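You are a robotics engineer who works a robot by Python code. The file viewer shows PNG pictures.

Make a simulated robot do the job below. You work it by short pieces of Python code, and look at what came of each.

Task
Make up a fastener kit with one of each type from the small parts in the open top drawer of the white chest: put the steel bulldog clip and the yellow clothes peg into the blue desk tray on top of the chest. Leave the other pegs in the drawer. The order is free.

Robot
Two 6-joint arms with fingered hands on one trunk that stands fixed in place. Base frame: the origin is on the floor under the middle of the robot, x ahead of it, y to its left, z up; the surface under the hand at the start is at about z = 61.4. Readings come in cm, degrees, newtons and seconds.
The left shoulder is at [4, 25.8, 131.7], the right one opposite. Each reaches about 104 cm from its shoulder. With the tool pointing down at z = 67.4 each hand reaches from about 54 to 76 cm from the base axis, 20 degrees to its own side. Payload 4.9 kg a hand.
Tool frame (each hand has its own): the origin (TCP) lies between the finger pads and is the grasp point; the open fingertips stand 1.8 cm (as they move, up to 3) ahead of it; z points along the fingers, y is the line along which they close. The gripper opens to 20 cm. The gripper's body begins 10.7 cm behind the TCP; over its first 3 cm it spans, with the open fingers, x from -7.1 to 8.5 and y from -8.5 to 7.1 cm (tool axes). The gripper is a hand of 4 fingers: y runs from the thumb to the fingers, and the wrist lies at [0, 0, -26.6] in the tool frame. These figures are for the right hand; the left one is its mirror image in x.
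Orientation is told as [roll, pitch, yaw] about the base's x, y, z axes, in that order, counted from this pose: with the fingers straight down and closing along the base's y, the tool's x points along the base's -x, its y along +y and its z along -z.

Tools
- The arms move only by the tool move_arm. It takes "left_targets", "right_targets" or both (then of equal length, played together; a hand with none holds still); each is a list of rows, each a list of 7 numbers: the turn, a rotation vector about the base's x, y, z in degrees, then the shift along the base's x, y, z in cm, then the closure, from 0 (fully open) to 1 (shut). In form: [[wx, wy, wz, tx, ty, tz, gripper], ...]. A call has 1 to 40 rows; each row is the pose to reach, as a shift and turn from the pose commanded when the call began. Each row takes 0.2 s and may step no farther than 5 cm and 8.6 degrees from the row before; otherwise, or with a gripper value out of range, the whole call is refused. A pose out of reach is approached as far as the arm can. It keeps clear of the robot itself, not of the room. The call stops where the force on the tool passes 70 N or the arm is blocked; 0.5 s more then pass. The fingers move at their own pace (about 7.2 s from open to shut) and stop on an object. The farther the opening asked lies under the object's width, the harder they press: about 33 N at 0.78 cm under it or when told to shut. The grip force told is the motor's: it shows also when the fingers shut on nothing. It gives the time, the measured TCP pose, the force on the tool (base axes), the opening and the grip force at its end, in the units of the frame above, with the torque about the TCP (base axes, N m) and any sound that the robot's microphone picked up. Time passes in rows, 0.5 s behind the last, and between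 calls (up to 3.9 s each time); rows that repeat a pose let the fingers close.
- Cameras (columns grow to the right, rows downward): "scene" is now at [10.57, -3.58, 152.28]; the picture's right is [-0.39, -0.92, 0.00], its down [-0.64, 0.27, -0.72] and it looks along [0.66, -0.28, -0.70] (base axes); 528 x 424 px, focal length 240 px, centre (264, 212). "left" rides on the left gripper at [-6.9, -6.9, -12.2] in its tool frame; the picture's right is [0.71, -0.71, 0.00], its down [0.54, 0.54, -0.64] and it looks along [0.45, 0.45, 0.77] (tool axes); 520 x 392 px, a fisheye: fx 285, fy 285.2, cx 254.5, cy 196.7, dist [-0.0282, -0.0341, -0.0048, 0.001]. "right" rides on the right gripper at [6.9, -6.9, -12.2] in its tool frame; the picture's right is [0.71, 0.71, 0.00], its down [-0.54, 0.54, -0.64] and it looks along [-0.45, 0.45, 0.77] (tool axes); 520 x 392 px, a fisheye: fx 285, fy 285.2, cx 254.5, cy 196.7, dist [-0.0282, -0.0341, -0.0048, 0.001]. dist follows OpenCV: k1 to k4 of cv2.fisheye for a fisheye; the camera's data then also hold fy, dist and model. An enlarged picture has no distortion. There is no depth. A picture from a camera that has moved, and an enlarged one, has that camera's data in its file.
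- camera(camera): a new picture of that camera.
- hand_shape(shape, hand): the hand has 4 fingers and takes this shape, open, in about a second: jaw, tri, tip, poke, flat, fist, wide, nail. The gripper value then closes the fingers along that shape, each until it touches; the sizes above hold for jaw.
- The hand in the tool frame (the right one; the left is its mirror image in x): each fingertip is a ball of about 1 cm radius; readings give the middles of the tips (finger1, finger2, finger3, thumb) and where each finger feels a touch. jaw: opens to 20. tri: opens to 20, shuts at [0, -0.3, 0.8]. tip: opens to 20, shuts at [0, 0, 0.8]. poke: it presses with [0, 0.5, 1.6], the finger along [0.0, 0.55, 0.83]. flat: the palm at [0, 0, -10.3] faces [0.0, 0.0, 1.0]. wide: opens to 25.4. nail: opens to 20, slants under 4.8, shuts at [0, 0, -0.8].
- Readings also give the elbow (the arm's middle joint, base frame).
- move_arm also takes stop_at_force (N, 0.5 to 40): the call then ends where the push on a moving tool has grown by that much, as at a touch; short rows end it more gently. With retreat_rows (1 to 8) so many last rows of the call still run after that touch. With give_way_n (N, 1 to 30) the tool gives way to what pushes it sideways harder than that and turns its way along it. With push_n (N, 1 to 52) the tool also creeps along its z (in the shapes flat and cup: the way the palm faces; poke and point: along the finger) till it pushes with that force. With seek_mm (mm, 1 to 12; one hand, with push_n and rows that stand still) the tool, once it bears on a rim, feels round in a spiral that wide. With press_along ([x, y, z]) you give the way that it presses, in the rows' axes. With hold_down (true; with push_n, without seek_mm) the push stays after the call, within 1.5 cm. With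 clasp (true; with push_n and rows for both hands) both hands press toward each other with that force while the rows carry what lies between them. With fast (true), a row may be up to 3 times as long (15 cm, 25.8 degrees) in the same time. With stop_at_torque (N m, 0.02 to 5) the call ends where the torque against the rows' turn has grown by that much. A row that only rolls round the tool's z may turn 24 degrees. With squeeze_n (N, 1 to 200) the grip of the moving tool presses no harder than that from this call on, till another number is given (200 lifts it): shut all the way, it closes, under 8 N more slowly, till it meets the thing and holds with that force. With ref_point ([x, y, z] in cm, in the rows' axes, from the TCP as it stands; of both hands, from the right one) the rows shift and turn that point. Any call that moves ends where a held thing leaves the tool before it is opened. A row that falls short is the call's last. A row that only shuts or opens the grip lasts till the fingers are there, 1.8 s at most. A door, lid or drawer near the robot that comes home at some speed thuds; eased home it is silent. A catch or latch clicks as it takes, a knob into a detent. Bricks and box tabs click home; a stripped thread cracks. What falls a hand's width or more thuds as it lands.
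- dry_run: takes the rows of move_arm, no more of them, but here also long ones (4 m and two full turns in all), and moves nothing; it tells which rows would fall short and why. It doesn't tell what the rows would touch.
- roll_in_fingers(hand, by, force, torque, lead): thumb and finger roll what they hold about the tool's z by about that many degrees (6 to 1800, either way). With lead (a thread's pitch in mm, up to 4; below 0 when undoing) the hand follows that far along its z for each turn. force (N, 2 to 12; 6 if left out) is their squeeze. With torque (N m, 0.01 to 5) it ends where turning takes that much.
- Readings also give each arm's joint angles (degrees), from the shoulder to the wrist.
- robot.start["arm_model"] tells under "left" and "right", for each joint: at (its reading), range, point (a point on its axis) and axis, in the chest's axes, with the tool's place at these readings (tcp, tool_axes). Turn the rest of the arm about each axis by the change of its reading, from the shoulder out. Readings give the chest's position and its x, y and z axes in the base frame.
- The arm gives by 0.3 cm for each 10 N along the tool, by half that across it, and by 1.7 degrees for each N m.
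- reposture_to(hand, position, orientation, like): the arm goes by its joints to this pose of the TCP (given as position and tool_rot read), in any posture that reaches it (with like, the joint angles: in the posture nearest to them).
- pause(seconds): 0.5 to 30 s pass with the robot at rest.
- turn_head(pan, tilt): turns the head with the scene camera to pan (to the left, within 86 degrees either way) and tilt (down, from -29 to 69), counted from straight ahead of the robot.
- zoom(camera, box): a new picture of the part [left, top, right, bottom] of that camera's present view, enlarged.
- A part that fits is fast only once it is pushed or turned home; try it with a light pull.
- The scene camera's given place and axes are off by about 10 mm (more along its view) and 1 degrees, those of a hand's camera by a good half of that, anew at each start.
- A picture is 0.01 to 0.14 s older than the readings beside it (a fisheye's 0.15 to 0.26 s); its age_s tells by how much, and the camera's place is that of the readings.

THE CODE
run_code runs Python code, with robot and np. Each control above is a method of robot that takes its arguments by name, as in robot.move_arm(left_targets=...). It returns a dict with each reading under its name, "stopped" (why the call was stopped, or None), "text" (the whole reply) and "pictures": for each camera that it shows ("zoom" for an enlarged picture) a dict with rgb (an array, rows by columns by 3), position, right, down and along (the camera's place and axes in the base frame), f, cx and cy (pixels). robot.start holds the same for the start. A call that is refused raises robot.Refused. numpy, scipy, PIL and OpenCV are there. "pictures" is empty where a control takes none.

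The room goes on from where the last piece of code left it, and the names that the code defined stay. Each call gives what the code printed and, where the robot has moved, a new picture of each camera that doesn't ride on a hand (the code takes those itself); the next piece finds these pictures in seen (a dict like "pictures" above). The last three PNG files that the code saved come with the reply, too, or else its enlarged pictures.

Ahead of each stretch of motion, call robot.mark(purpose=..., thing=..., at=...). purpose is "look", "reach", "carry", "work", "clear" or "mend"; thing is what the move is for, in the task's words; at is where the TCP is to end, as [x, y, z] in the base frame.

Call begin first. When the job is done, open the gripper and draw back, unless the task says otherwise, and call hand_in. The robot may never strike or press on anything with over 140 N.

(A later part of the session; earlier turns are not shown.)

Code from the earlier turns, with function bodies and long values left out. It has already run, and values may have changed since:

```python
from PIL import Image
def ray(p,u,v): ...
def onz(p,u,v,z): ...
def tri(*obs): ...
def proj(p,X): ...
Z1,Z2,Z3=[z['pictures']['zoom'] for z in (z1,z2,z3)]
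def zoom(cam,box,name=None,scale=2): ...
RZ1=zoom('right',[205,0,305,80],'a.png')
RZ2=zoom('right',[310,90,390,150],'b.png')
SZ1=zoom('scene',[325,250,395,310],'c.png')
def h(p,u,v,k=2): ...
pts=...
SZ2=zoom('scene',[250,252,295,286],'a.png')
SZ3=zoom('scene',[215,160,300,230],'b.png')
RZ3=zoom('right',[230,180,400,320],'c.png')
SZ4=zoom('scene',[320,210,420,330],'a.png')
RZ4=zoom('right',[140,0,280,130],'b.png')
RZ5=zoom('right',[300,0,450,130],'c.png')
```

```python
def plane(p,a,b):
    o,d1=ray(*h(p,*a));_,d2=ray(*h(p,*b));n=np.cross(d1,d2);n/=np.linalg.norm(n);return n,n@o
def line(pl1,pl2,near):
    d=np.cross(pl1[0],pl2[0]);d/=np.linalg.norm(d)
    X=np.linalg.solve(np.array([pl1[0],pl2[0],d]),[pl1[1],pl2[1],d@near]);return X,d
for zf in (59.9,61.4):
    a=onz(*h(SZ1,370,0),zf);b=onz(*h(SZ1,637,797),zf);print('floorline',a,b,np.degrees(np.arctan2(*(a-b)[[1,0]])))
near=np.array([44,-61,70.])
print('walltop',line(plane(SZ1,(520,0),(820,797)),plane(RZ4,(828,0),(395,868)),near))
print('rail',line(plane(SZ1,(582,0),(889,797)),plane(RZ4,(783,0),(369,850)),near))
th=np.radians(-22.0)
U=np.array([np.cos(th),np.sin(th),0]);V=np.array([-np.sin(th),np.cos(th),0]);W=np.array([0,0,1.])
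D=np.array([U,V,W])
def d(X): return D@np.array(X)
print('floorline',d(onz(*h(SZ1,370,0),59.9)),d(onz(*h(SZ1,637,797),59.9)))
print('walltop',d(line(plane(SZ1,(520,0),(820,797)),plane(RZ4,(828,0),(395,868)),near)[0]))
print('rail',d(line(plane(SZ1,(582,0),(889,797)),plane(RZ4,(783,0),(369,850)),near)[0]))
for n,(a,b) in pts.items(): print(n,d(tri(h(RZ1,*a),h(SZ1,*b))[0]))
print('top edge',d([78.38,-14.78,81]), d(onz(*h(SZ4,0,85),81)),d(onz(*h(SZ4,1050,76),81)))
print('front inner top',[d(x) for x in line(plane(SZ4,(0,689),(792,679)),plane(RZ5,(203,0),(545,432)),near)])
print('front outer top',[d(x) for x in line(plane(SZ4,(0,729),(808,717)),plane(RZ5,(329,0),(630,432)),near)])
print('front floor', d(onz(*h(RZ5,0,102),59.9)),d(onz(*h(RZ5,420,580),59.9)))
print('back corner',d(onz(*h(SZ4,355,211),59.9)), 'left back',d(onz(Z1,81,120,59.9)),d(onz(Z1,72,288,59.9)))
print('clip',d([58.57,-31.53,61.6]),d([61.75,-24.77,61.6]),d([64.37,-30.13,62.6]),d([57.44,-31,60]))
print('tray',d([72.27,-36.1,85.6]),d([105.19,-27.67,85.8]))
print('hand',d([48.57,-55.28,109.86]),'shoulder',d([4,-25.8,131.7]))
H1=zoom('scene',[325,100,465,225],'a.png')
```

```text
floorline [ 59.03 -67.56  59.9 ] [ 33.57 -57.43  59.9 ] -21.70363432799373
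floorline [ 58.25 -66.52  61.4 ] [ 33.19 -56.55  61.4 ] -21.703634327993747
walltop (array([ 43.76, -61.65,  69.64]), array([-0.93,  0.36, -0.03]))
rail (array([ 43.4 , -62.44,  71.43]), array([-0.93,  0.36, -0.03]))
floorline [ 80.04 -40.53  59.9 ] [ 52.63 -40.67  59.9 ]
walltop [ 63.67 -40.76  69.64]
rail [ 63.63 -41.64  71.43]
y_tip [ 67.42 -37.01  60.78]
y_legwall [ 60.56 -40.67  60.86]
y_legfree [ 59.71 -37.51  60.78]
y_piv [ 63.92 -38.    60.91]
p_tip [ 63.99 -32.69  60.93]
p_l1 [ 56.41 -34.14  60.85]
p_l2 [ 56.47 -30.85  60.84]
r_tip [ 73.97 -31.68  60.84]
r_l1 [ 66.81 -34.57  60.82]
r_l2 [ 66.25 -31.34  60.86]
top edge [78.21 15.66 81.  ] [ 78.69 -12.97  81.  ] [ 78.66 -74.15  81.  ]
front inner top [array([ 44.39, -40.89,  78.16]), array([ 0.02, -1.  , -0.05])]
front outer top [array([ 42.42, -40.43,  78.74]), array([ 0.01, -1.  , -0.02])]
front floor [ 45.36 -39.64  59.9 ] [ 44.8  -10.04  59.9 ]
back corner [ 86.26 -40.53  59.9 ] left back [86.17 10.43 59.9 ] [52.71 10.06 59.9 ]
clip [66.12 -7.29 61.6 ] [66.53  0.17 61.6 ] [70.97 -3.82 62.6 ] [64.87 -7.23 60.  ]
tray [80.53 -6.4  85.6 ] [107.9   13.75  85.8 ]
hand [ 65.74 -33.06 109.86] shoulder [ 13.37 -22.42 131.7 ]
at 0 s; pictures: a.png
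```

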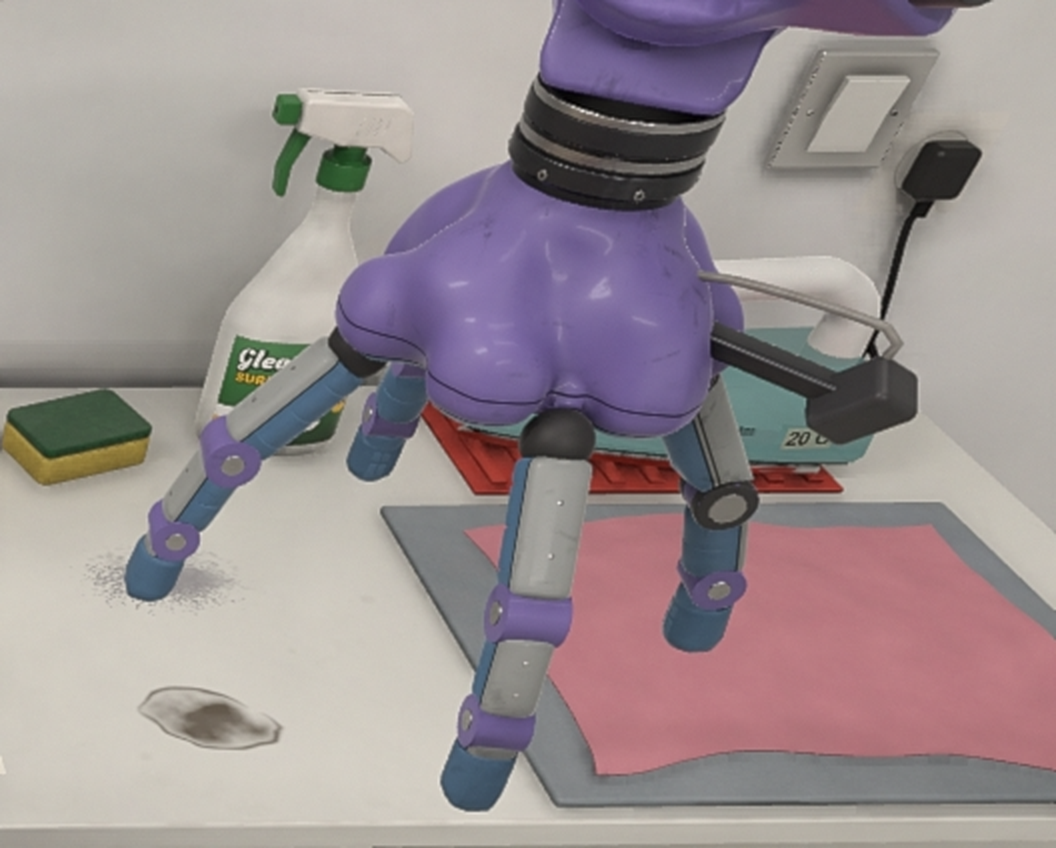

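```python
from scipy.spatial.transform import Rotation as Rot
from scipy.interpolate import PchipInterpolator, CubicSpline
RT0=np.diag([-1.,1,-1])
def Rrpy(rpy): return Rot.from_euler('xyz',rpy,degrees=True)
def b(u,v,z): return D.T@np.array([u,v,z],float)
last=robot.start
def show(r):
    global last; last=r
    for k in ['stopped','clock','right_position','right_tool_rot','right_ft_force','right_torque','right_finger_gap','right_gripper_force','right_fingertips','right_joint angles','right_elbow']:
        print(k,r.get(k))
    for k in r:
        if k not in robot.start: print(k,r[k])
    print('uvz',d(r['right_position']))
cmdP=np.array(robot.start['right_position'],float); cmdR=Rrpy(robot.start['right_tool_rot'])
def plan(wps,g,vmax=3.2,wmax=6.5,nmin=3,g0=None):
    # wps: list of (position, Rotation); smooth path, eased at both ends
    Q=[np.zeros(6)]+[np.r_[(R*cmdR.inv()).as_rotvec(degrees=True),np.array(P)-cmdP] for P,R in wps]
    Q=np.array(Q);dq=np.diff(Q,axis=0)
    L=np.maximum(np.maximum(np.linalg.norm(dq[:,:3],axis=1)/wmax,np.linalg.norm(dq[:,3:],axis=1)/vmax),1e-3)
    t=np.r_[0,np.cumsum(L)];f=PchipInterpolator(t,Q)
    n=max(nmin,int(np.ceil(t[-1]))+3)
    w=np.minimum(1,np.minimum(np.arange(1,n+1),np.arange(n,0,-1))/3.5);ss=np.cumsum(w)/w.sum()
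    gs=np.full(n,g) if g0 is None else g0+(g-g0)*ss
    return [list(map(float,np.r_[f(x*t[-1]),gg])) for x,gg in zip(ss,gs)]
def run(rows,**kw):
    global cmdP,cmdR
    r=robot.move_arm(right_targets=rows,**kw)
    if r['stopped'] or 'push_n' in kw:
        cmdP=np.array(r['right_position'],float);cmdR=Rrpy(r['right_tool_rot'])
    else:
        cmdP=cmdP+np.array(rows[-1][3:6]);cmdR=Rot.from_rotvec(rows[-1][:3],degrees=True)*cmdR
    show(r);return r
print('barrel end',d(onz(*h(RZ2,355,486),60.8)))
robot.mark(purpose='reach',thing='steel bulldog clip',at=[60.4,-28.3,64.0])
r=robot.hand_shape(shape='tip',hand='right');show(r)
rows=plan([(b(61.5,-5,91),Rrpy([0,0,-40]))],0.45)
print(len(rows),robot.dry_run(right_targets=rows)['text'])
r=run(rows)
P1=r
R1=robot.camera(camera='right')['pictures']['right']
Image.fromarray(R1['rgb']).resize((1040,784),Image.LANCZOS).save('a.png')
```

```text
barrel end [66.84 -7.39 60.8 ]
stopped None
clock 0.9
right_position [48.57, -55.28, 109.85]
right_tool_rot [0.0, 0.0, -31.2]
right_ft_force [-0.6, -0.4, -0.3]
right_torque [0.01, 0.0, 0.0]
right_finger_gap 19.99
right_gripper_force 0.1
right_fingertips [[13.96, 0.0, -0.79], [0.05, 10.89, 0.83], [-14.02, 0.02, -0.81], [0.06, -11.02, 0.8]]
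right_joint angles [-11.2, 114.2, 0.0, 101.7, 137.6, -88.4, -21.7]
right_elbow [10.25, -60.15, 146.17]
uvz [ 65.74 -33.06 109.85]
14 right hand would fall short: row 8, 9, 10, 11, 12, 13, 14 (row 8: joint 2 at its end (1 is at the shoulder); short by 2.4 cm and 1.0 degrees; no clear posture reaches the last pose from here; it does with the tool turned by [11.0, -10.0, 0.0] degrees about the base axes)
right fingertips at the last pose, as now bent (base frame): [[44.5, -18.8, 91.8], [62.3, -19.4, 90.2], [66.0, -36.8, 91.8], [48.2, -36.2, 90.2]]
stopped None
clock 3.0
right_position [52.01, -41.07, 99.96]
right_tool_rot [0.1, 0.2, -35.7]
right_ft_force [-0.1, 0.0, 0.0]
right_torque [-0.03, 0.0, -0.01]
right_finger_gap 10.55
right_gripper_force 0.1
right_fingertips [[14.54, 0.05, -1.33], [0.0, 6.13, 0.75], [-14.57, -0.05, -1.32], [0.07, -6.33, 0.79]]
right_joint angles [-35.3, 146.8, 0.0, 108.0, 149.0, -47.1, -27.0]
right_elbow [24.47, -46.14, 155.28]
right hand out of reach, approached as far as the arm can row 8 (row 8: joint 2 at its end (1 is at the shoulder); short by 2.5 cm and 1.0 degrees)
right joints allow a turn about the tool's z of [200.0, -140.0]
uvz [ 63.61 -18.6   99.96]
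at 3 s; pictures: scene, a.png
```

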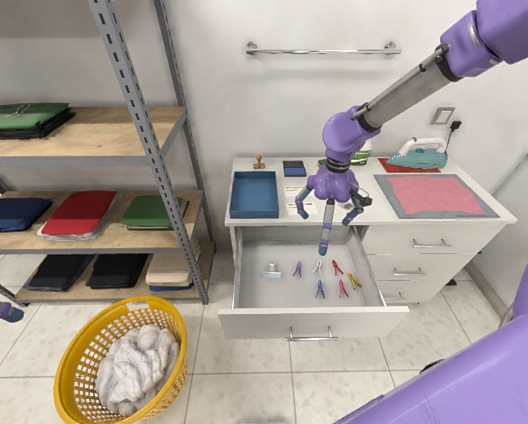

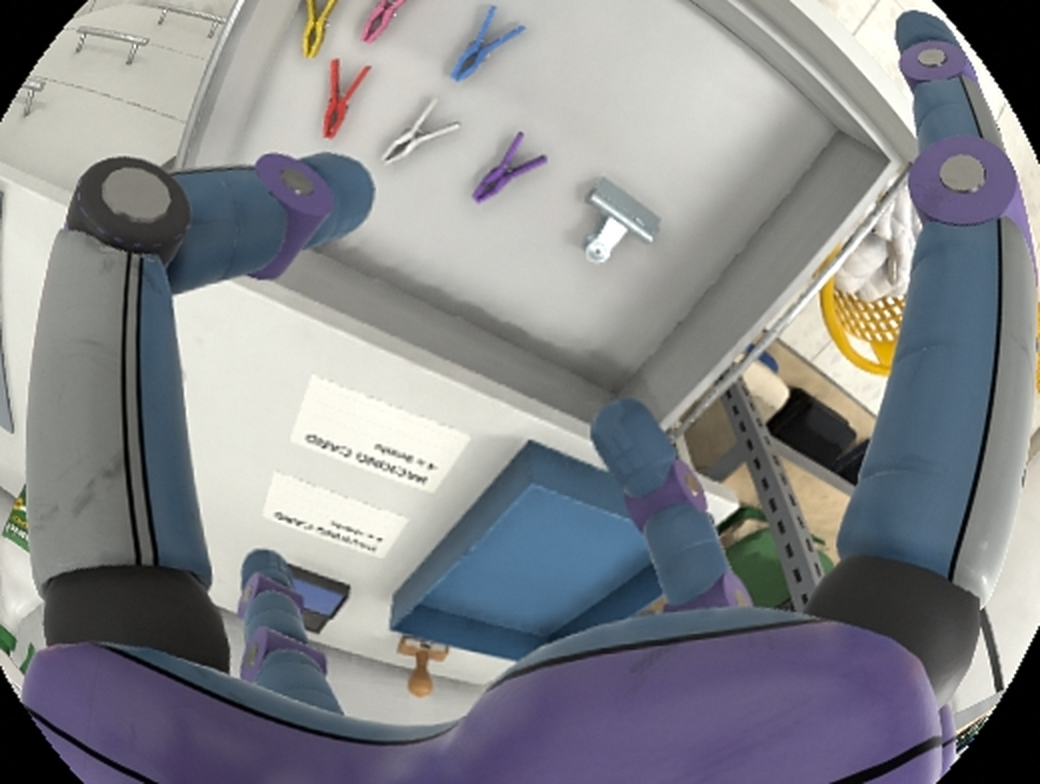

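```python
from scipy.optimize import least_squares
AM=robot.start['arm_model']; CH=np.array(robot.start['chest position'])
def fk(q,side='right'):
    m=AM[side];R=np.eye(3);t=np.zeros(3);P=[]
    for i in range(7):
        p=np.array(m['point'][i]);P.append(R@p+t+CH)
        a=np.array(m['axis'][i])
        if np.linalg.norm(a)<.5: continue
        Ri=Rot.from_rotvec(a/np.linalg.norm(a)*np.radians(q[i]-m['at'][i])).as_matrix()
        t=t+R@(p-Ri@p);R=R@Ri
    return R@np.array(m['tcp'])+t+CH,R@np.array(m['tool_axes']).T,P
idx=[0,1,3,4,5,6]
def ik(P,R,q0,side='right'):
    Rt=R.as_matrix()@RT0
    def f(x):
        q=np.zeros(7);q[idx]=x;p,Rm,_=fk(q,side)
        return np.r_[p-P,20*Rot.from_matrix(Rm@Rt.T).as_rotvec()]
    s_=least_squares(f,np.array(q0,float)[idx]);q=np.zeros(7);q[idx]=s_.x
    return q,np.linalg.norm(s_.fun)
q=np.array(last['right_joint angles']);print(fk(q)[0],fk(q)[2][3])
for (u,v,z,rpy) in [(63.6,-18.6,100,[0,0,-36]),(62,-18,90,[0,0,-36]),(62,-18,82,[0,0,-36]),(62,-12,82,[0,0,-36]),(62,-5,82,[0,0,-36]),(62,-5,76,[0,0,-36]),(66.9,-3.6,70,[0,0,-25]),(66.9,-3.6,63,[0,0,-25]),(62,-5,82,[0,-10,-10]),(65,-5,92,[0,-15,-10]),(75,-2,94,[0,-20,-10]),(88,5,94,[0,-20,-10]),(89,7,85,[0,-20,-10]),(89,7,85,[0,-15,-10])]:
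    q,e=ik(b(u,v,z),Rrpy(rpy),q);print(u,v,z,rpy,q.round(0),round(e,2),fk(q)[2][3].round(0))
H2=zoom('scene',[285,145,385,260],'a.png')
```

```text
[ 51.97 -41.25 100.06] [ 24.72 -46.33 155.35]
63.6 -18.6 100 [0, 0, -36] [-35. 147.   0. 108. 149. -47. -27.] 0.0 [ 25. -46. 155.]
62 -18 90 [0, 0, -36] [-49. 151.   0. 107. 144. -32. -28.] 0.0 [ 31. -44. 151.]
62 -18 82 [0, 0, -36] [-61. 155.   0. 101. 147. -22. -34.] 0.0 [ 35. -42. 145.]
62 -12 82 [0, 0, -36] [-63. 166.   0.  99. 164. -21. -41.] 0.0 [ 38. -35. 145.]
62 -5 82 [0, 0, -36] [-64. 177.   0.  96. 182. -23. -47.] 0.0 [ 39. -28. 145.]
62 -5 76 [0, 0, -36] [-73. 177.   0.  90. 182. -20. -49.] 0.0 [ 41. -28. 140.]
66.9 -3.6 70 [0, 0, -25] [-85. 177.   0.  70. 187. -28. -60.] 0.0 [ 41. -28. 132.]
66.9 -3.6 63 [0, 0, -25] [-97. 178.   0.  58. 188. -30. -60.] 0.0 [ 41. -27. 124.]
62 -5 82 [0, -10, -10] [-62. 178.   0. 104. 148.  -5. -48.] 0.0 [ 39. -27. 146.]
65 -5 92 [0, -15, -10] [-49. 176.   0. 110. 146.  -9. -46.] 0.0 [ 34. -29. 154.]
75 -2 94 [0, -20, -10] [-54. 176.   0.  94. 163. -15. -60.] 0.0 [ 36. -28. 151.]
88 5 94 [0, -20, -10] [-72. 179.   0.  54. 184. -39. -66.] 0.0 [ 41. -26. 140.]
89 7 85 [0, -20, -10] [-88. 181.   0.  36. 185. -42. -64.] 0.0 [ 41. -26. 130.]
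89 7 85 [0, -15, -10] [-98. 180.   0.  15. 193. -61. -62.] 0.0 [ 40. -26. 123.]
at 3 s; pictures: a.png
```

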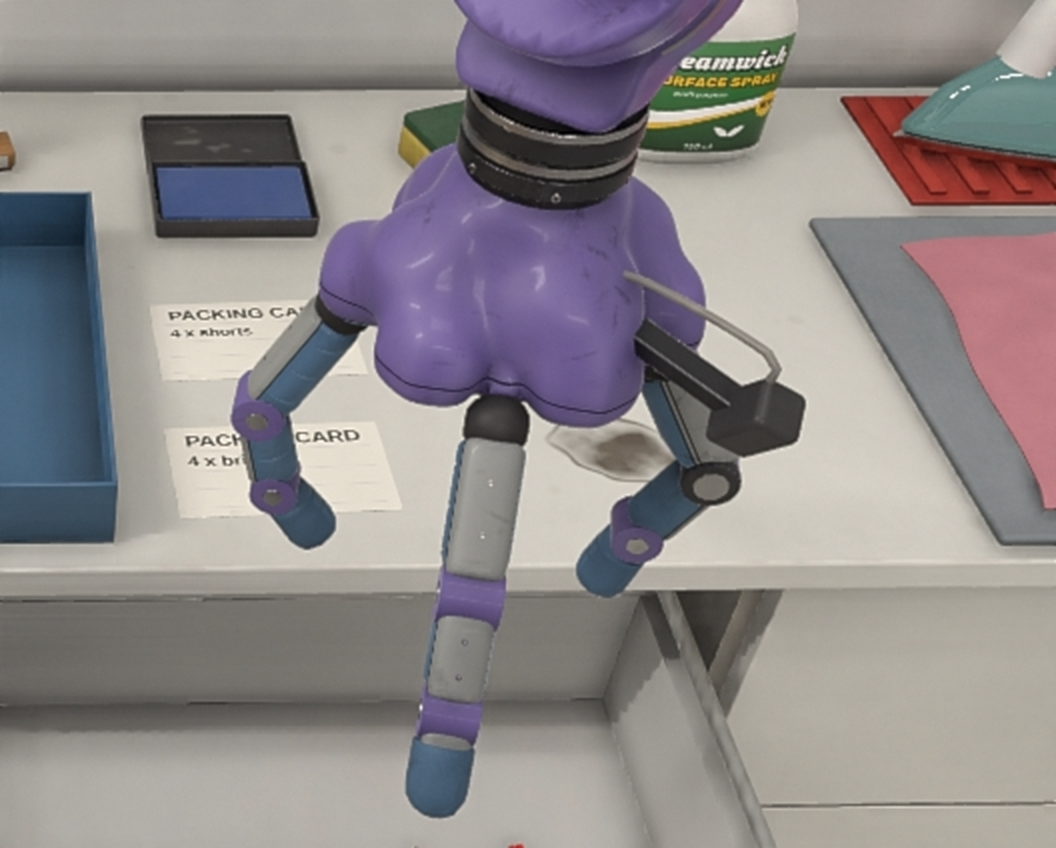

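```python
rng=np.random.default_rng(0)
def allik(P,R,side='right',n=40):
    rg=np.array(AM[side]['range']);out=[]
    for k in range(n):
        q0=rng.uniform(rg[:,0],rg[:,1]);q,e=ik(P,R,q0,side)
        q=(q+180)%360-180
        if e<.05 and np.all(q>=rg[:,0]-1e-6) and np.all(q<=rg[:,1]+1e-6) and not any(np.abs(q-o).max()<2 for o in out): out.append(q)
    return sorted(out,key=lambda q:(round(q[1]),q[4]))
for (u,v,z,rpy) in [(63.6,-18.6,100,[0,0,-36]),(63,-12,93,[0,-15,-36]),(63,-8,90,[0,-10,-36]),(63,-5,88,[0,-10,-36]),(62,-5,82,[0,0,-36]),(66.9,-3.6,63,[0,0,-25]),(65,-3,92,[0,-15,-10]),(89,7,85,[0,-20,-10]),(64,-35,63,[0,0,-67]),(64,-35,80,[0,0,-67]),(64,-35,92,[0,0,-67])]:
    print(u,v,z,rpy)
    for q in allik(b(u,v,z),Rrpy(rpy)): print('    ',q.round(0),fk(q)[2][3].round(0))
```

```text
63.6 -18.6 100 [0, 0, -36]
63 -12 93 [0, -15, -36]
     [  12.   12.    0.  116.   72. -157.   15.] [ 15. -34.  97.]
     [ 12.  12.   0. 116. 116. 157.  59.] [ 15. -34.  97.]
63 -8 90 [0, -10, -36]
     [  15.    5.    0.  109.   66. -156.   12.] [ 17. -29.  97.]
     [ 15.   5.   0. 109. 112. 156.  58.] [ 17. -29.  97.]
63 -5 88 [0, -10, -36]
     [  15.   -1.    0.  106.   53. -148.    3.] [ 17. -25.  97.]
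     [ 15.  -1.   0. 106. 113. 148.  63.] [ 17. -25.  97.]
62 -5 82 [0, 0, -36]
     [  16.    3.    0.   96.   62. -146.    5.] [ 17. -28.  97.]
     [ 16.   3.   0.  96. 125. 146.  68.] [ 17. -28.  97.]
66.9 -3.6 63 [0, 0, -25]
     [ 24.   2.   0.  58.  32. -97. -37.] [ 22. -27.  99.]
     [ 24.   2.   0.  58. 152.  97.  84.] [ 22. -27.  99.]
65 -3 92 [0, -15, -10]
     [  17.    0.    0.  109.   54. -144.  -24.] [ 18. -26.  97.]
     [ 17.   0.   0. 109. 120. 144.  42.] [ 18. -26.  97.]
89 7 85 [0, -20, -10]
     [ 55.  -1.   0.  36.  20. -84. -55.] [ 36. -26. 113.]
     [ 55.  -1.   0.  36. 152.  84.  77.] [ 36. -26. 113.]
64 -35 63 [0, 0, -67]
     [  4.  34.   0.  70.  63. -92.  -7.] [  9. -47. 101.]
64 -35 80 [0, 0, -67]
     [  -2.   52.    0.   93. -163.  109.  124.] [  6. -55. 109.]
     [  -2.   52.    0.   93.   87. -109.   14.] [  6. -55. 109.]
     [-59. 128.   0.  93. -65.  33. 153.] [ 25. -55. 141.]
     [-59. 128.   0.  93. 132. -33. -10.] [ 25. -55. 141.]
64 -35 92 [0, 0, -67]
     [  -3.   70.    0.  102. -146.  111.  132.] [  7. -61. 119.]
     [  -3.   70.    0.  102.  106. -111.   24.] [  7. -61. 119.]
     [-32. 110.   0. 102. -95.  65. 153.] [ 13. -61. 141.]
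     [-32. 110.   0. 102. 120. -65.   8.] [ 13. -61. 141.]
at 3 s; pictures: none, as the robot has not moved
```

```python
qa=np.array(last['right_joint angles'])
for (u,v,z,rpy) in [(63,-12,93,[0,-15,-36]),(63,-7,92,[0,-12,-36]),(63,-7,94,[0,-15,-30])]:
    qb,e=ik(b(u,v,z),Rrpy(rpy),[15,5,0,109,66,-156,12]);print(u,v,z,rpy,qb.round(0),e)
    for t in np.linspace(0,1,11):
        p,Rm,P=fk(qa+(qb-qa)*t)
        tips=[d(p+Rm@np.array(x)) for x in last['right_fingertips']]
        print('  ',round(t,1),d(p).round(0),d(Rm[:,2]).round(2),'lowest tip',min(tips,key=lambda x:x[2]).round(0),'elbow',P[3].round(0))
```

```text
63 -12 93 [0, -15, -36] [  12.   12.    0.  116.   72. -157.   15.] 3.9566493480729635e-13
   0.0 [ 64. -19. 100.] [-0.  0. -1.] lowest tip [ 62. -25.  99.] elbow [ 25. -46. 155.]
   0.1 [ 62. -24. 100.] [-0.05  0.01 -1.  ] lowest tip [ 60. -30.  99.] elbow [ 20. -53. 152.]
   0.2 [ 60. -27.  99.] [-0.09  0.02 -1.  ] lowest tip [ 59. -34.  98.] elbow [ 15. -58. 147.]
   0.3 [ 59. -30.  97.] [-0.09  0.03 -1.  ] lowest tip [ 58. -36.  97.] elbow [ 11. -62. 140.]
   0.4 [ 58. -31.  95.] [-0.08  0.02 -1.  ] lowest tip [ 57. -37.  94.] elbow [  8. -63. 133.]
   0.5 [ 58. -30.  92.] [-0.05  0.02 -1.  ] lowest tip [ 57. -37.  92.] elbow [  6. -63. 124.]
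   0.6 [ 59. -29.  90.] [ 0.    0.01 -1.  ] lowest tip [ 58. -35.  89.] elbow [  5. -60. 116.]
   0.7 [ 60. -25.  89.] [ 0.06 -0.01 -1.  ] lowest tip [ 59. -32.  88.] elbow [  7. -56. 109.]
   0.8 [ 61. -21.  89.] [ 0.13 -0.02 -0.99] lowest tip [ 60. -28.  88.] elbow [  9. -49. 103.]
   0.9 [ 62. -17.  90.] [ 0.19 -0.04 -0.98] lowest tip [ 48. -14.  89.] elbow [ 12. -42.  99.]
   1.0 [ 63. -12.  93.] [ 0.25 -0.06 -0.97] lowest tip [49. -8. 91.] elbow [ 15. -34.  97.]
63 -7 92 [0, -12, -36] [  16.    2.    0.  111.   64. -159.   13.] 2.1496583221300403e-09
   0.0 [ 64. -19. 100.] [-0.  0. -1.] lowest tip [ 62. -25.  99.] elbow [ 25. -46. 155.]
   0.1 [ 63. -24. 100.] [-0.04  0.02 -1.  ] lowest tip [ 61. -30. 100.] elbow [ 19. -53. 152.]
   0.2 [ 61. -28.  99.] [-0.06  0.03 -1.  ] lowest tip [ 60. -34.  98.] elbow [ 14. -59. 146.]
   0.3 [ 60. -31.  97.] [-0.07  0.04 -1.  ] lowest tip [ 59. -37.  96.] elbow [ 10. -62. 139.]
   0.4 [ 60. -32.  94.] [-0.05  0.04 -1.  ] lowest tip [ 59. -38.  93.] elbow [  7. -63. 130.]
   0.5 [ 60. -31.  91.] [-0.02  0.04 -1.  ] lowest tip [ 59. -37.  90.] elbow [  6. -62. 121.]
   0.6 [ 60. -28.  88.] [ 0.02  0.03 -1.  ] lowest tip [ 59. -35.  87.] elbow [  6. -58. 113.]
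   0.7 [ 61. -24.  87.] [ 0.07  0.01 -1.  ] lowest tip [ 60. -30.  86.] elbow [  8. -53. 106.]
   0.8 [ 62. -19.  87.] [ 0.12 -0.01 -0.99] lowest tip [ 61. -25.  86.] elbow [ 10. -45. 100.]
   0.9 [ 63. -13.  88.] [ 0.16 -0.03 -0.99] lowest tip [ 49. -10.  87.] elbow [ 14. -37.  97.]
   1.0 [63. -7. 92.] [ 0.2  -0.05 -0.98] lowest tip [49. -3. 90.] elbow [ 17. -27.  97.]
63 -7 94 [0, -15, -30] [  16.    2.    0.  114.   63. -159.    6.] 8.45980225186109e-13
   0.0 [ 64. -19. 100.] [-0.  0. -1.] lowest tip [ 62. -25.  99.] elbow [ 25. -46. 155.]
   0.1 [ 62. -24. 100.] [-0.05  0.02 -1.  ] lowest tip [ 61. -30.  99.] elbow [ 19. -54. 152.]
   0.2 [ 61. -28.  99.] [-0.07  0.03 -1.  ] lowest tip [ 60. -34.  98.] elbow [ 14. -59. 146.]
   0.3 [ 60. -30.  97.] [-0.07  0.04 -1.  ] lowest tip [ 59. -36.  96.] elbow [ 10. -62. 139.]
   0.4 [ 59. -31.  94.] [-0.05  0.04 -1.  ] lowest tip [ 58. -37.  93.] elbow [  7. -63. 130.]
   0.5 [ 59. -30.  91.] [-0.01  0.04 -1.  ] lowest tip [ 59. -36.  90.] elbow [  5. -62. 121.]
   0.6 [ 60. -27.  89.] [ 0.04  0.03 -1.  ] lowest tip [ 60. -33.  88.] elbow [  6. -58. 113.]
   0.7 [ 61. -23.  88.] [ 0.1   0.02 -0.99] lowest tip [ 61. -29.  87.] elbow [  7. -52. 106.]
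   0.8 [ 62. -18.  88.] [ 0.16  0.01 -0.99] lowest tip [ 48. -17.  87.] elbow [ 10. -45. 100.]
   0.9 [ 63. -13.  90.] [ 0.21 -0.01 -0.98] lowest tip [ 49. -11.  88.] elbow [ 14. -36.  97.]
   1.0 [63. -7. 94.] [ 0.26 -0.04 -0.97] lowest tip [49. -5. 92.] elbow [ 17. -27.  97.]
at 3 s; pictures: none, as the robot has not moved
```

```python
R1a=zoom('right',[135,0,235,90],'a.png')
R1b=zoom('right',[275,75,345,140],'b.png')
R1c=zoom('right',[130,170,330,350],'c.png')
```

```text
at 3 s; pictures: a.png, b.png, c.png
```

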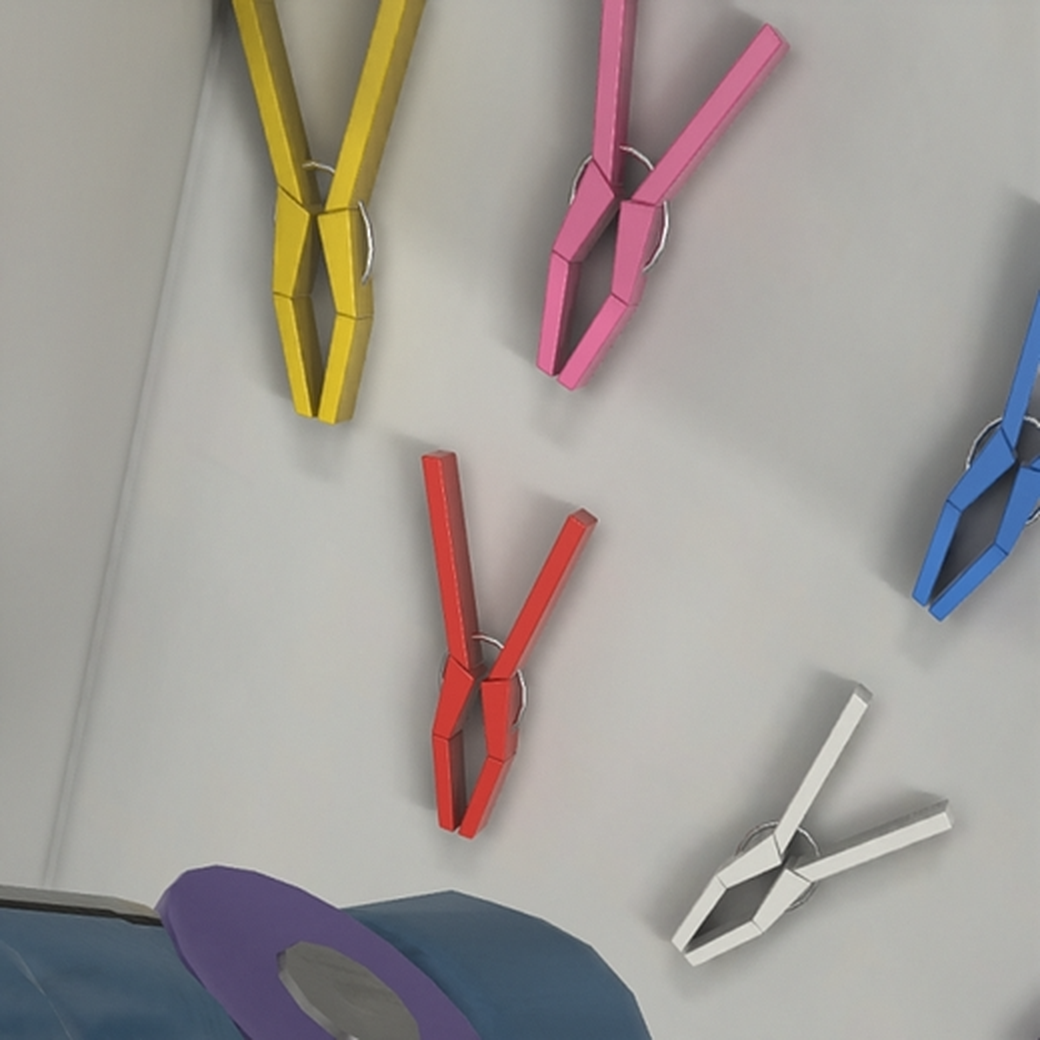

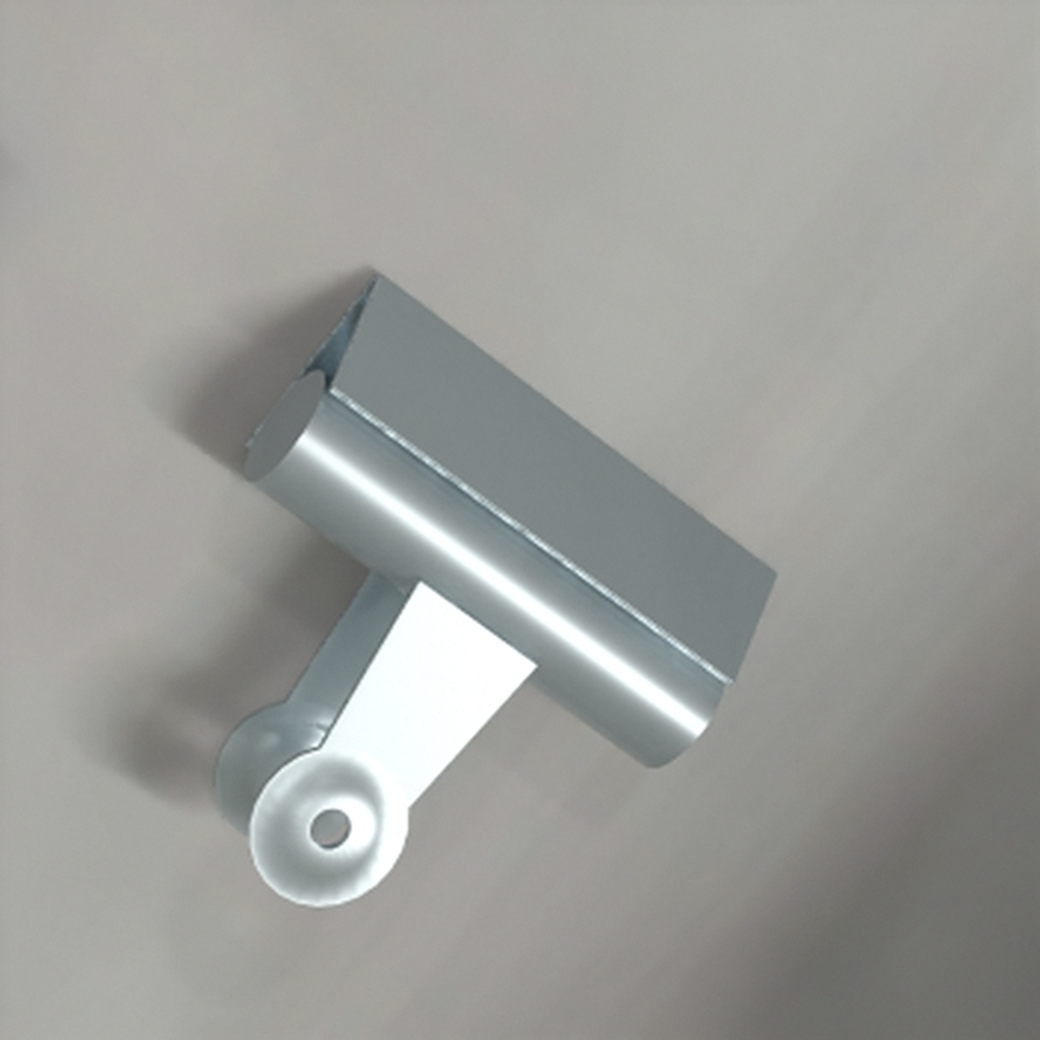

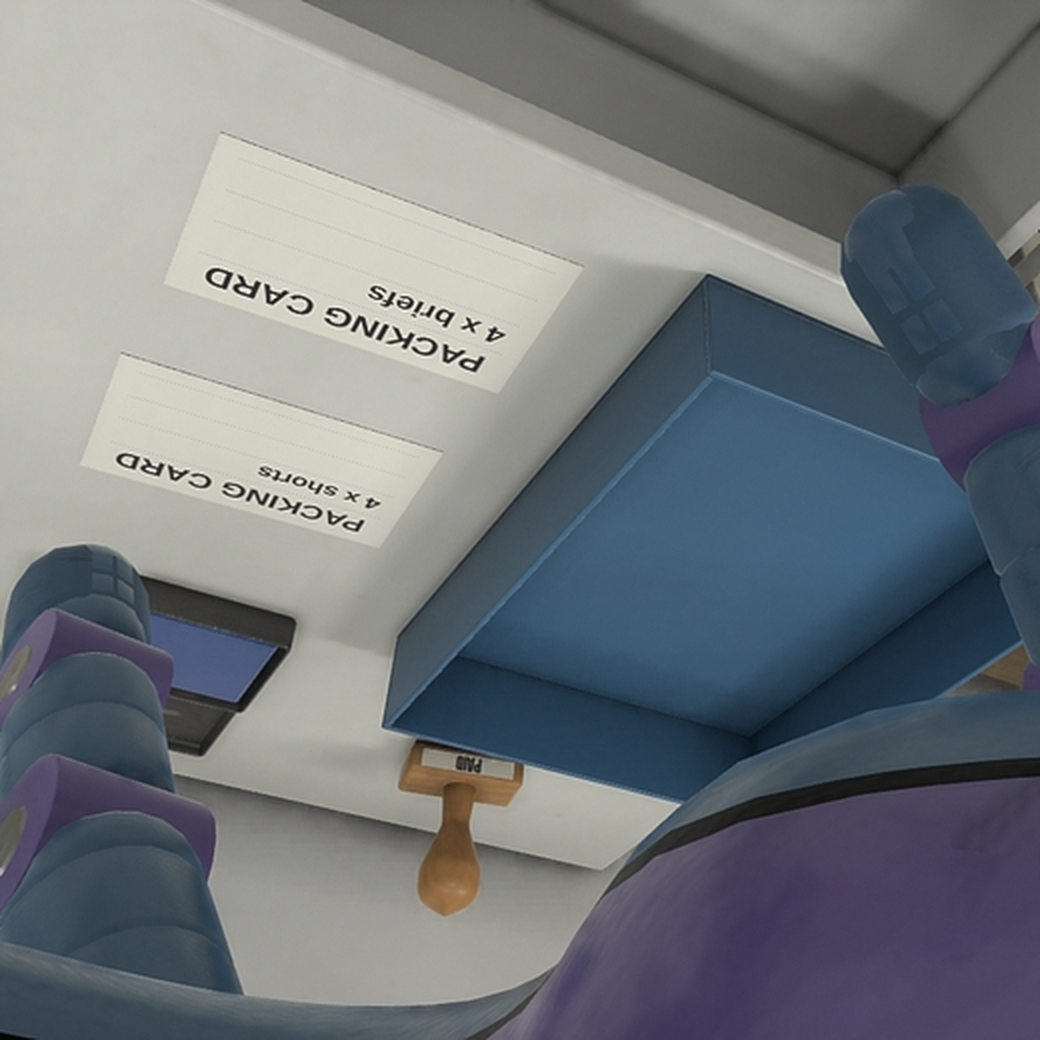

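```python
Pt=b(62,-7,92);rpy=[0,-13,-36]
qb,e=ik(Pt,Rrpy(rpy),[15,5,0,109,66,-156,12]);print(qb,e)
r=robot.reposture_to(hand='right',position=[float(x) for x in Pt],orientation=rpy,like=[float(x) for x in qb]);show(r)
cmdP=np.array(r['right_position'],float);cmdR=Rrpy(r['right_tool_rot'])
P2=r
R2=robot.camera(camera='right')['pictures']['right']
Image.fromarray(R2['rgb']).resize((1040,784),Image.LANCZOS).save('a.png')
def zat(cam,pic,X,half,name):
    c=proj(pic,X);return zoom(cam,[float(max(0,c[0]-half)),float(max(0,c[1]-half)),float(min(pic['rgb'].shape[1],c[0]+half)),float(min(pic['rgb'].shape[0],c[1]+half))],name)
R2b=zat('right',R2,b(68,-3.6,62),40,'b.png')
R2c=zat('right',R2,b(84,-6,83),100,'c.png')
```

```text
[  14.28    0.7     0.    112.99   61.19 -158.15   10.7 ] 1.6123029671411436e-13
stopped None
clock 11.5
right_position [54.8, -29.76, 91.99]
right_tool_rot [-0.1, -12.9, -36.0]
right_ft_force [0.2, 0.0, 0.6]
right_torque [-0.02, -0.03, 0.0]
right_finger_gap 10.97
right_gripper_force 0.0
right_fingertips [[14.54, 0.05, -1.33], [-0.11, 6.49, 0.84], [-14.57, -0.05, -1.32], [0.02, -6.57, 0.82]]
right_joint angles [14.4, 0.9, 0.0, 112.9, 61.9, -158.8, 11.4]
right_elbow [16.5, -26.25, 96.75]
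uvz [61.96 -7.06 91.99]
at 11 s; pictures: scene, a.png, b.png, c.png
```

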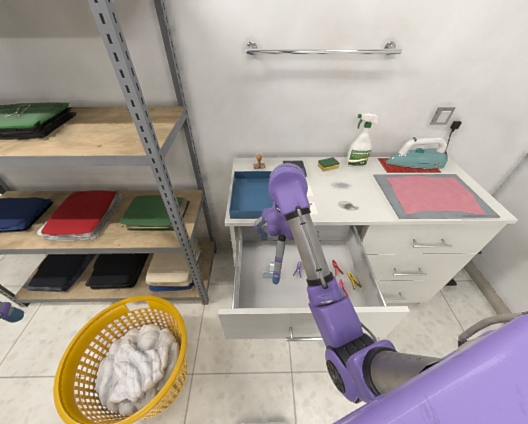

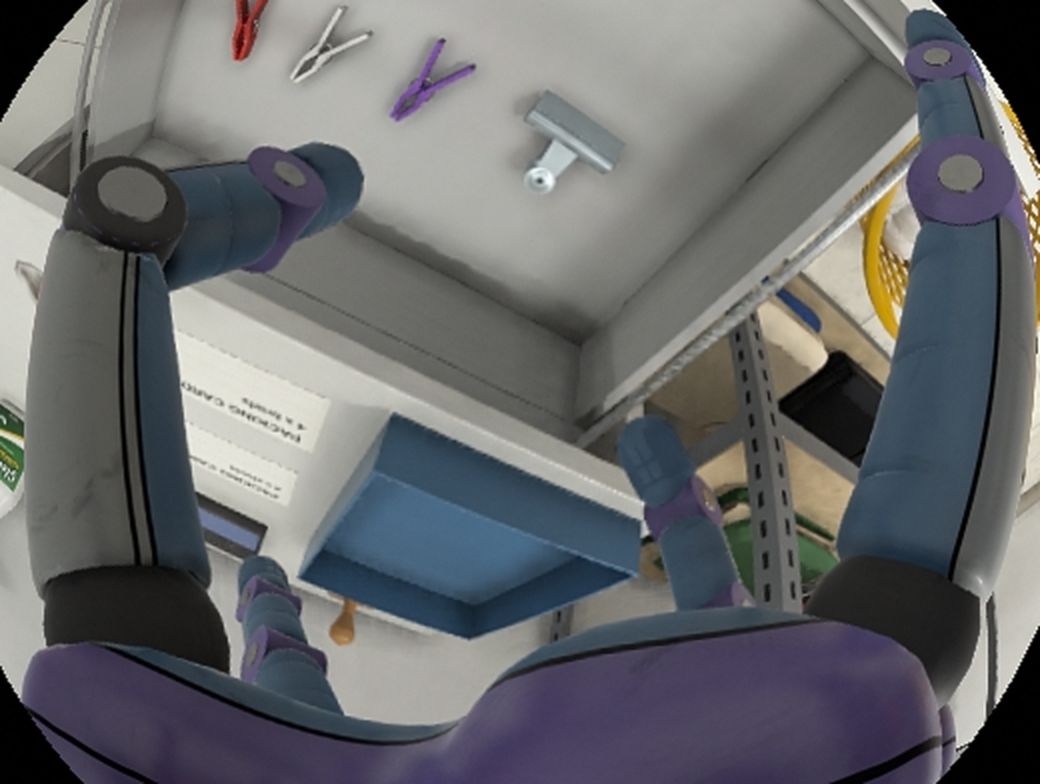

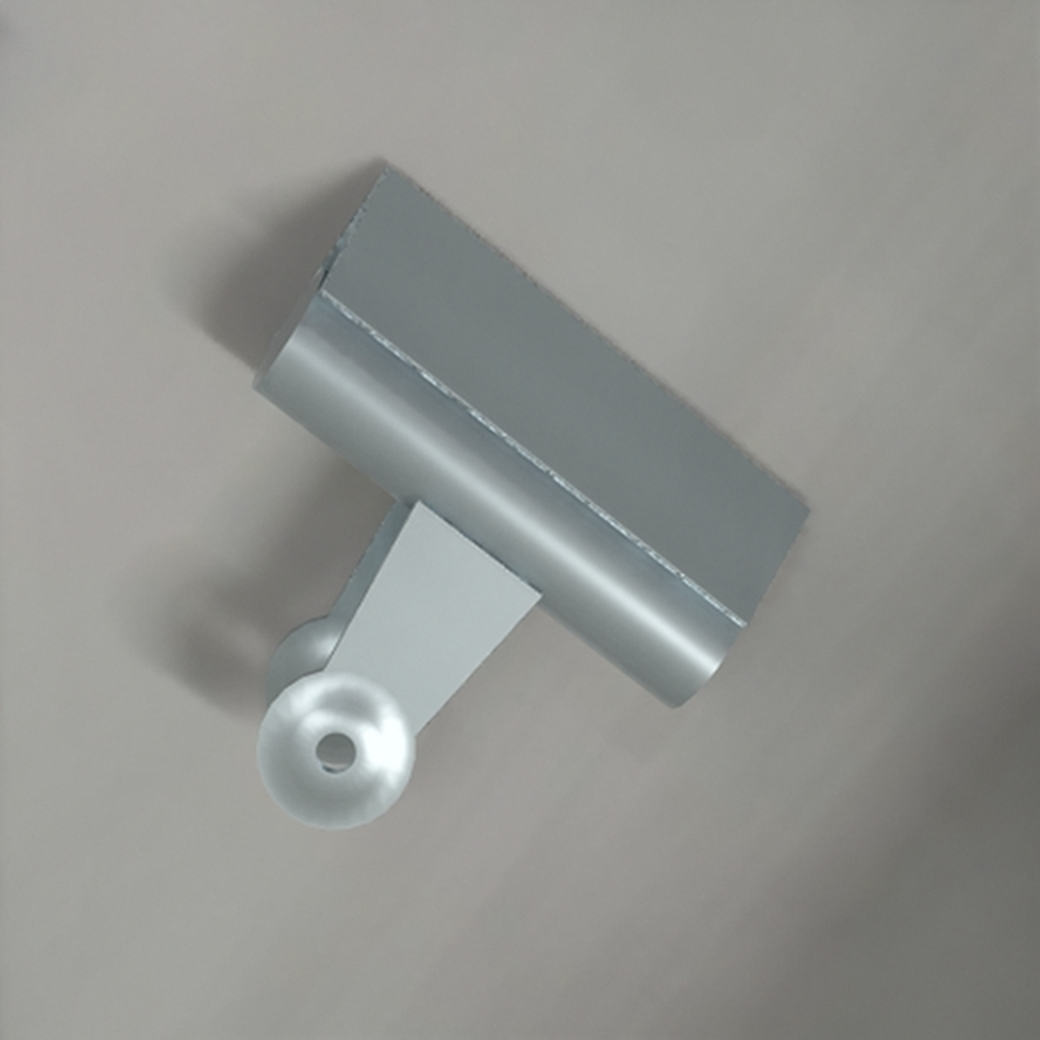

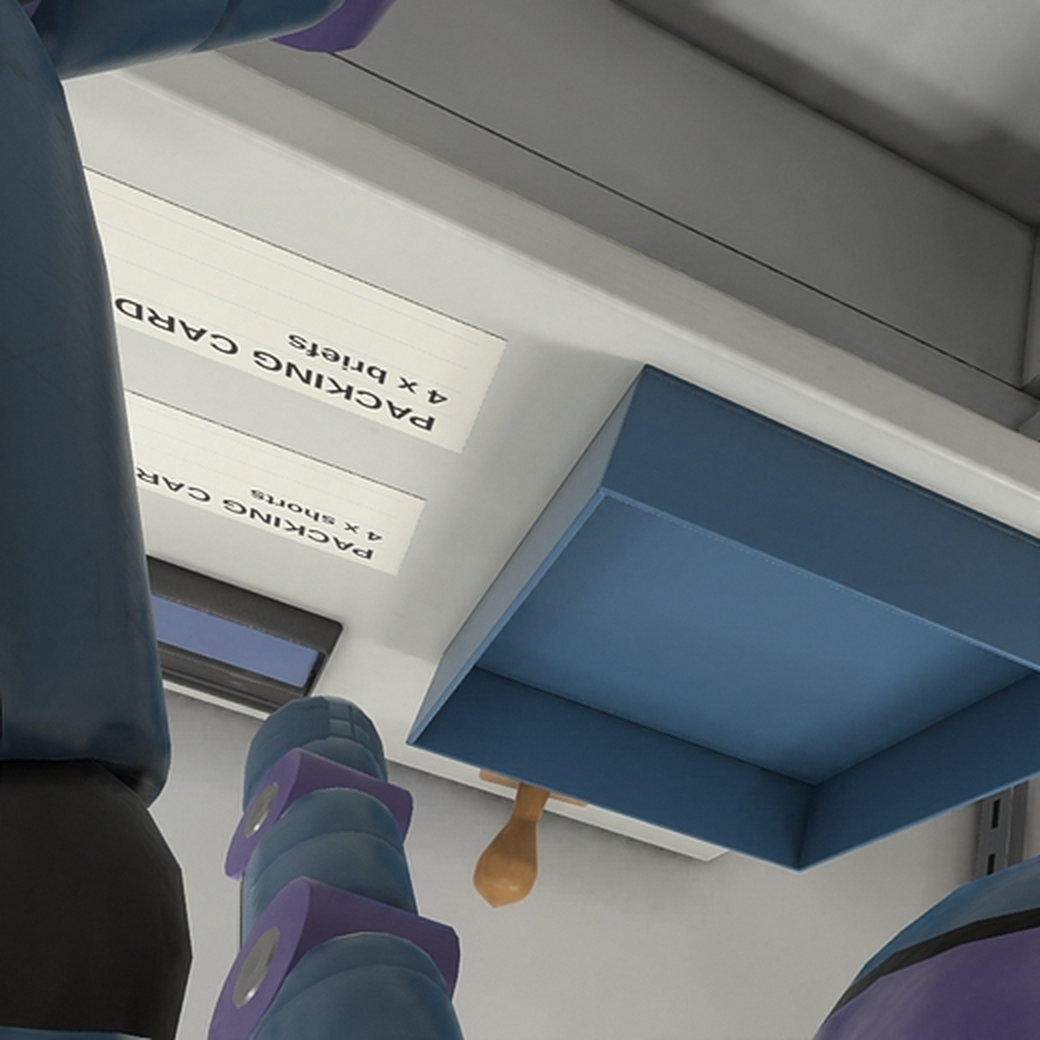

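```python
from PIL import ImageDraw
def toolM(r): return Rrpy(r['right_tool_rot']).as_matrix()@RT0
def tipsW(r): return [np.array(r['right_position'])+toolM(r)@np.array(t) for t in r['right_fingertips']]
def ballpts(p,X,rad=1.0):
    dd=X-p['position'];L=np.linalg.norm(dd);dd/=L
    a=np.cross(dd,[0.3,0.2,1]);a/=np.linalg.norm(a);c=np.cross(dd,a);rr=rad*L/np.sqrt(L*L-rad*rad)
    return [proj(p,X+rr*(np.cos(t)*a+np.sin(t)*c)) for t in np.linspace(0,2*np.pi,60)]
TZ=[]
for i,n in zip((3,1,2),'abc'):
    X=tipsW(P2)[i];p=zat('right',R2,X,40,n+'.png');TZ.append(p)
    im=Image.open(n+'.png');dr=ImageDraw.Draw(im)
    dr.line([tuple(2*x+.5) for x in ballpts(p,X)],fill='red');im.save(n+'.png');print(2*proj(p,X)+.5)
```

```text
[584.9  581.66]
[488.05 492.41]
[607.34 442.85]
at 11 s; pictures: a.png, b.png, c.png
```

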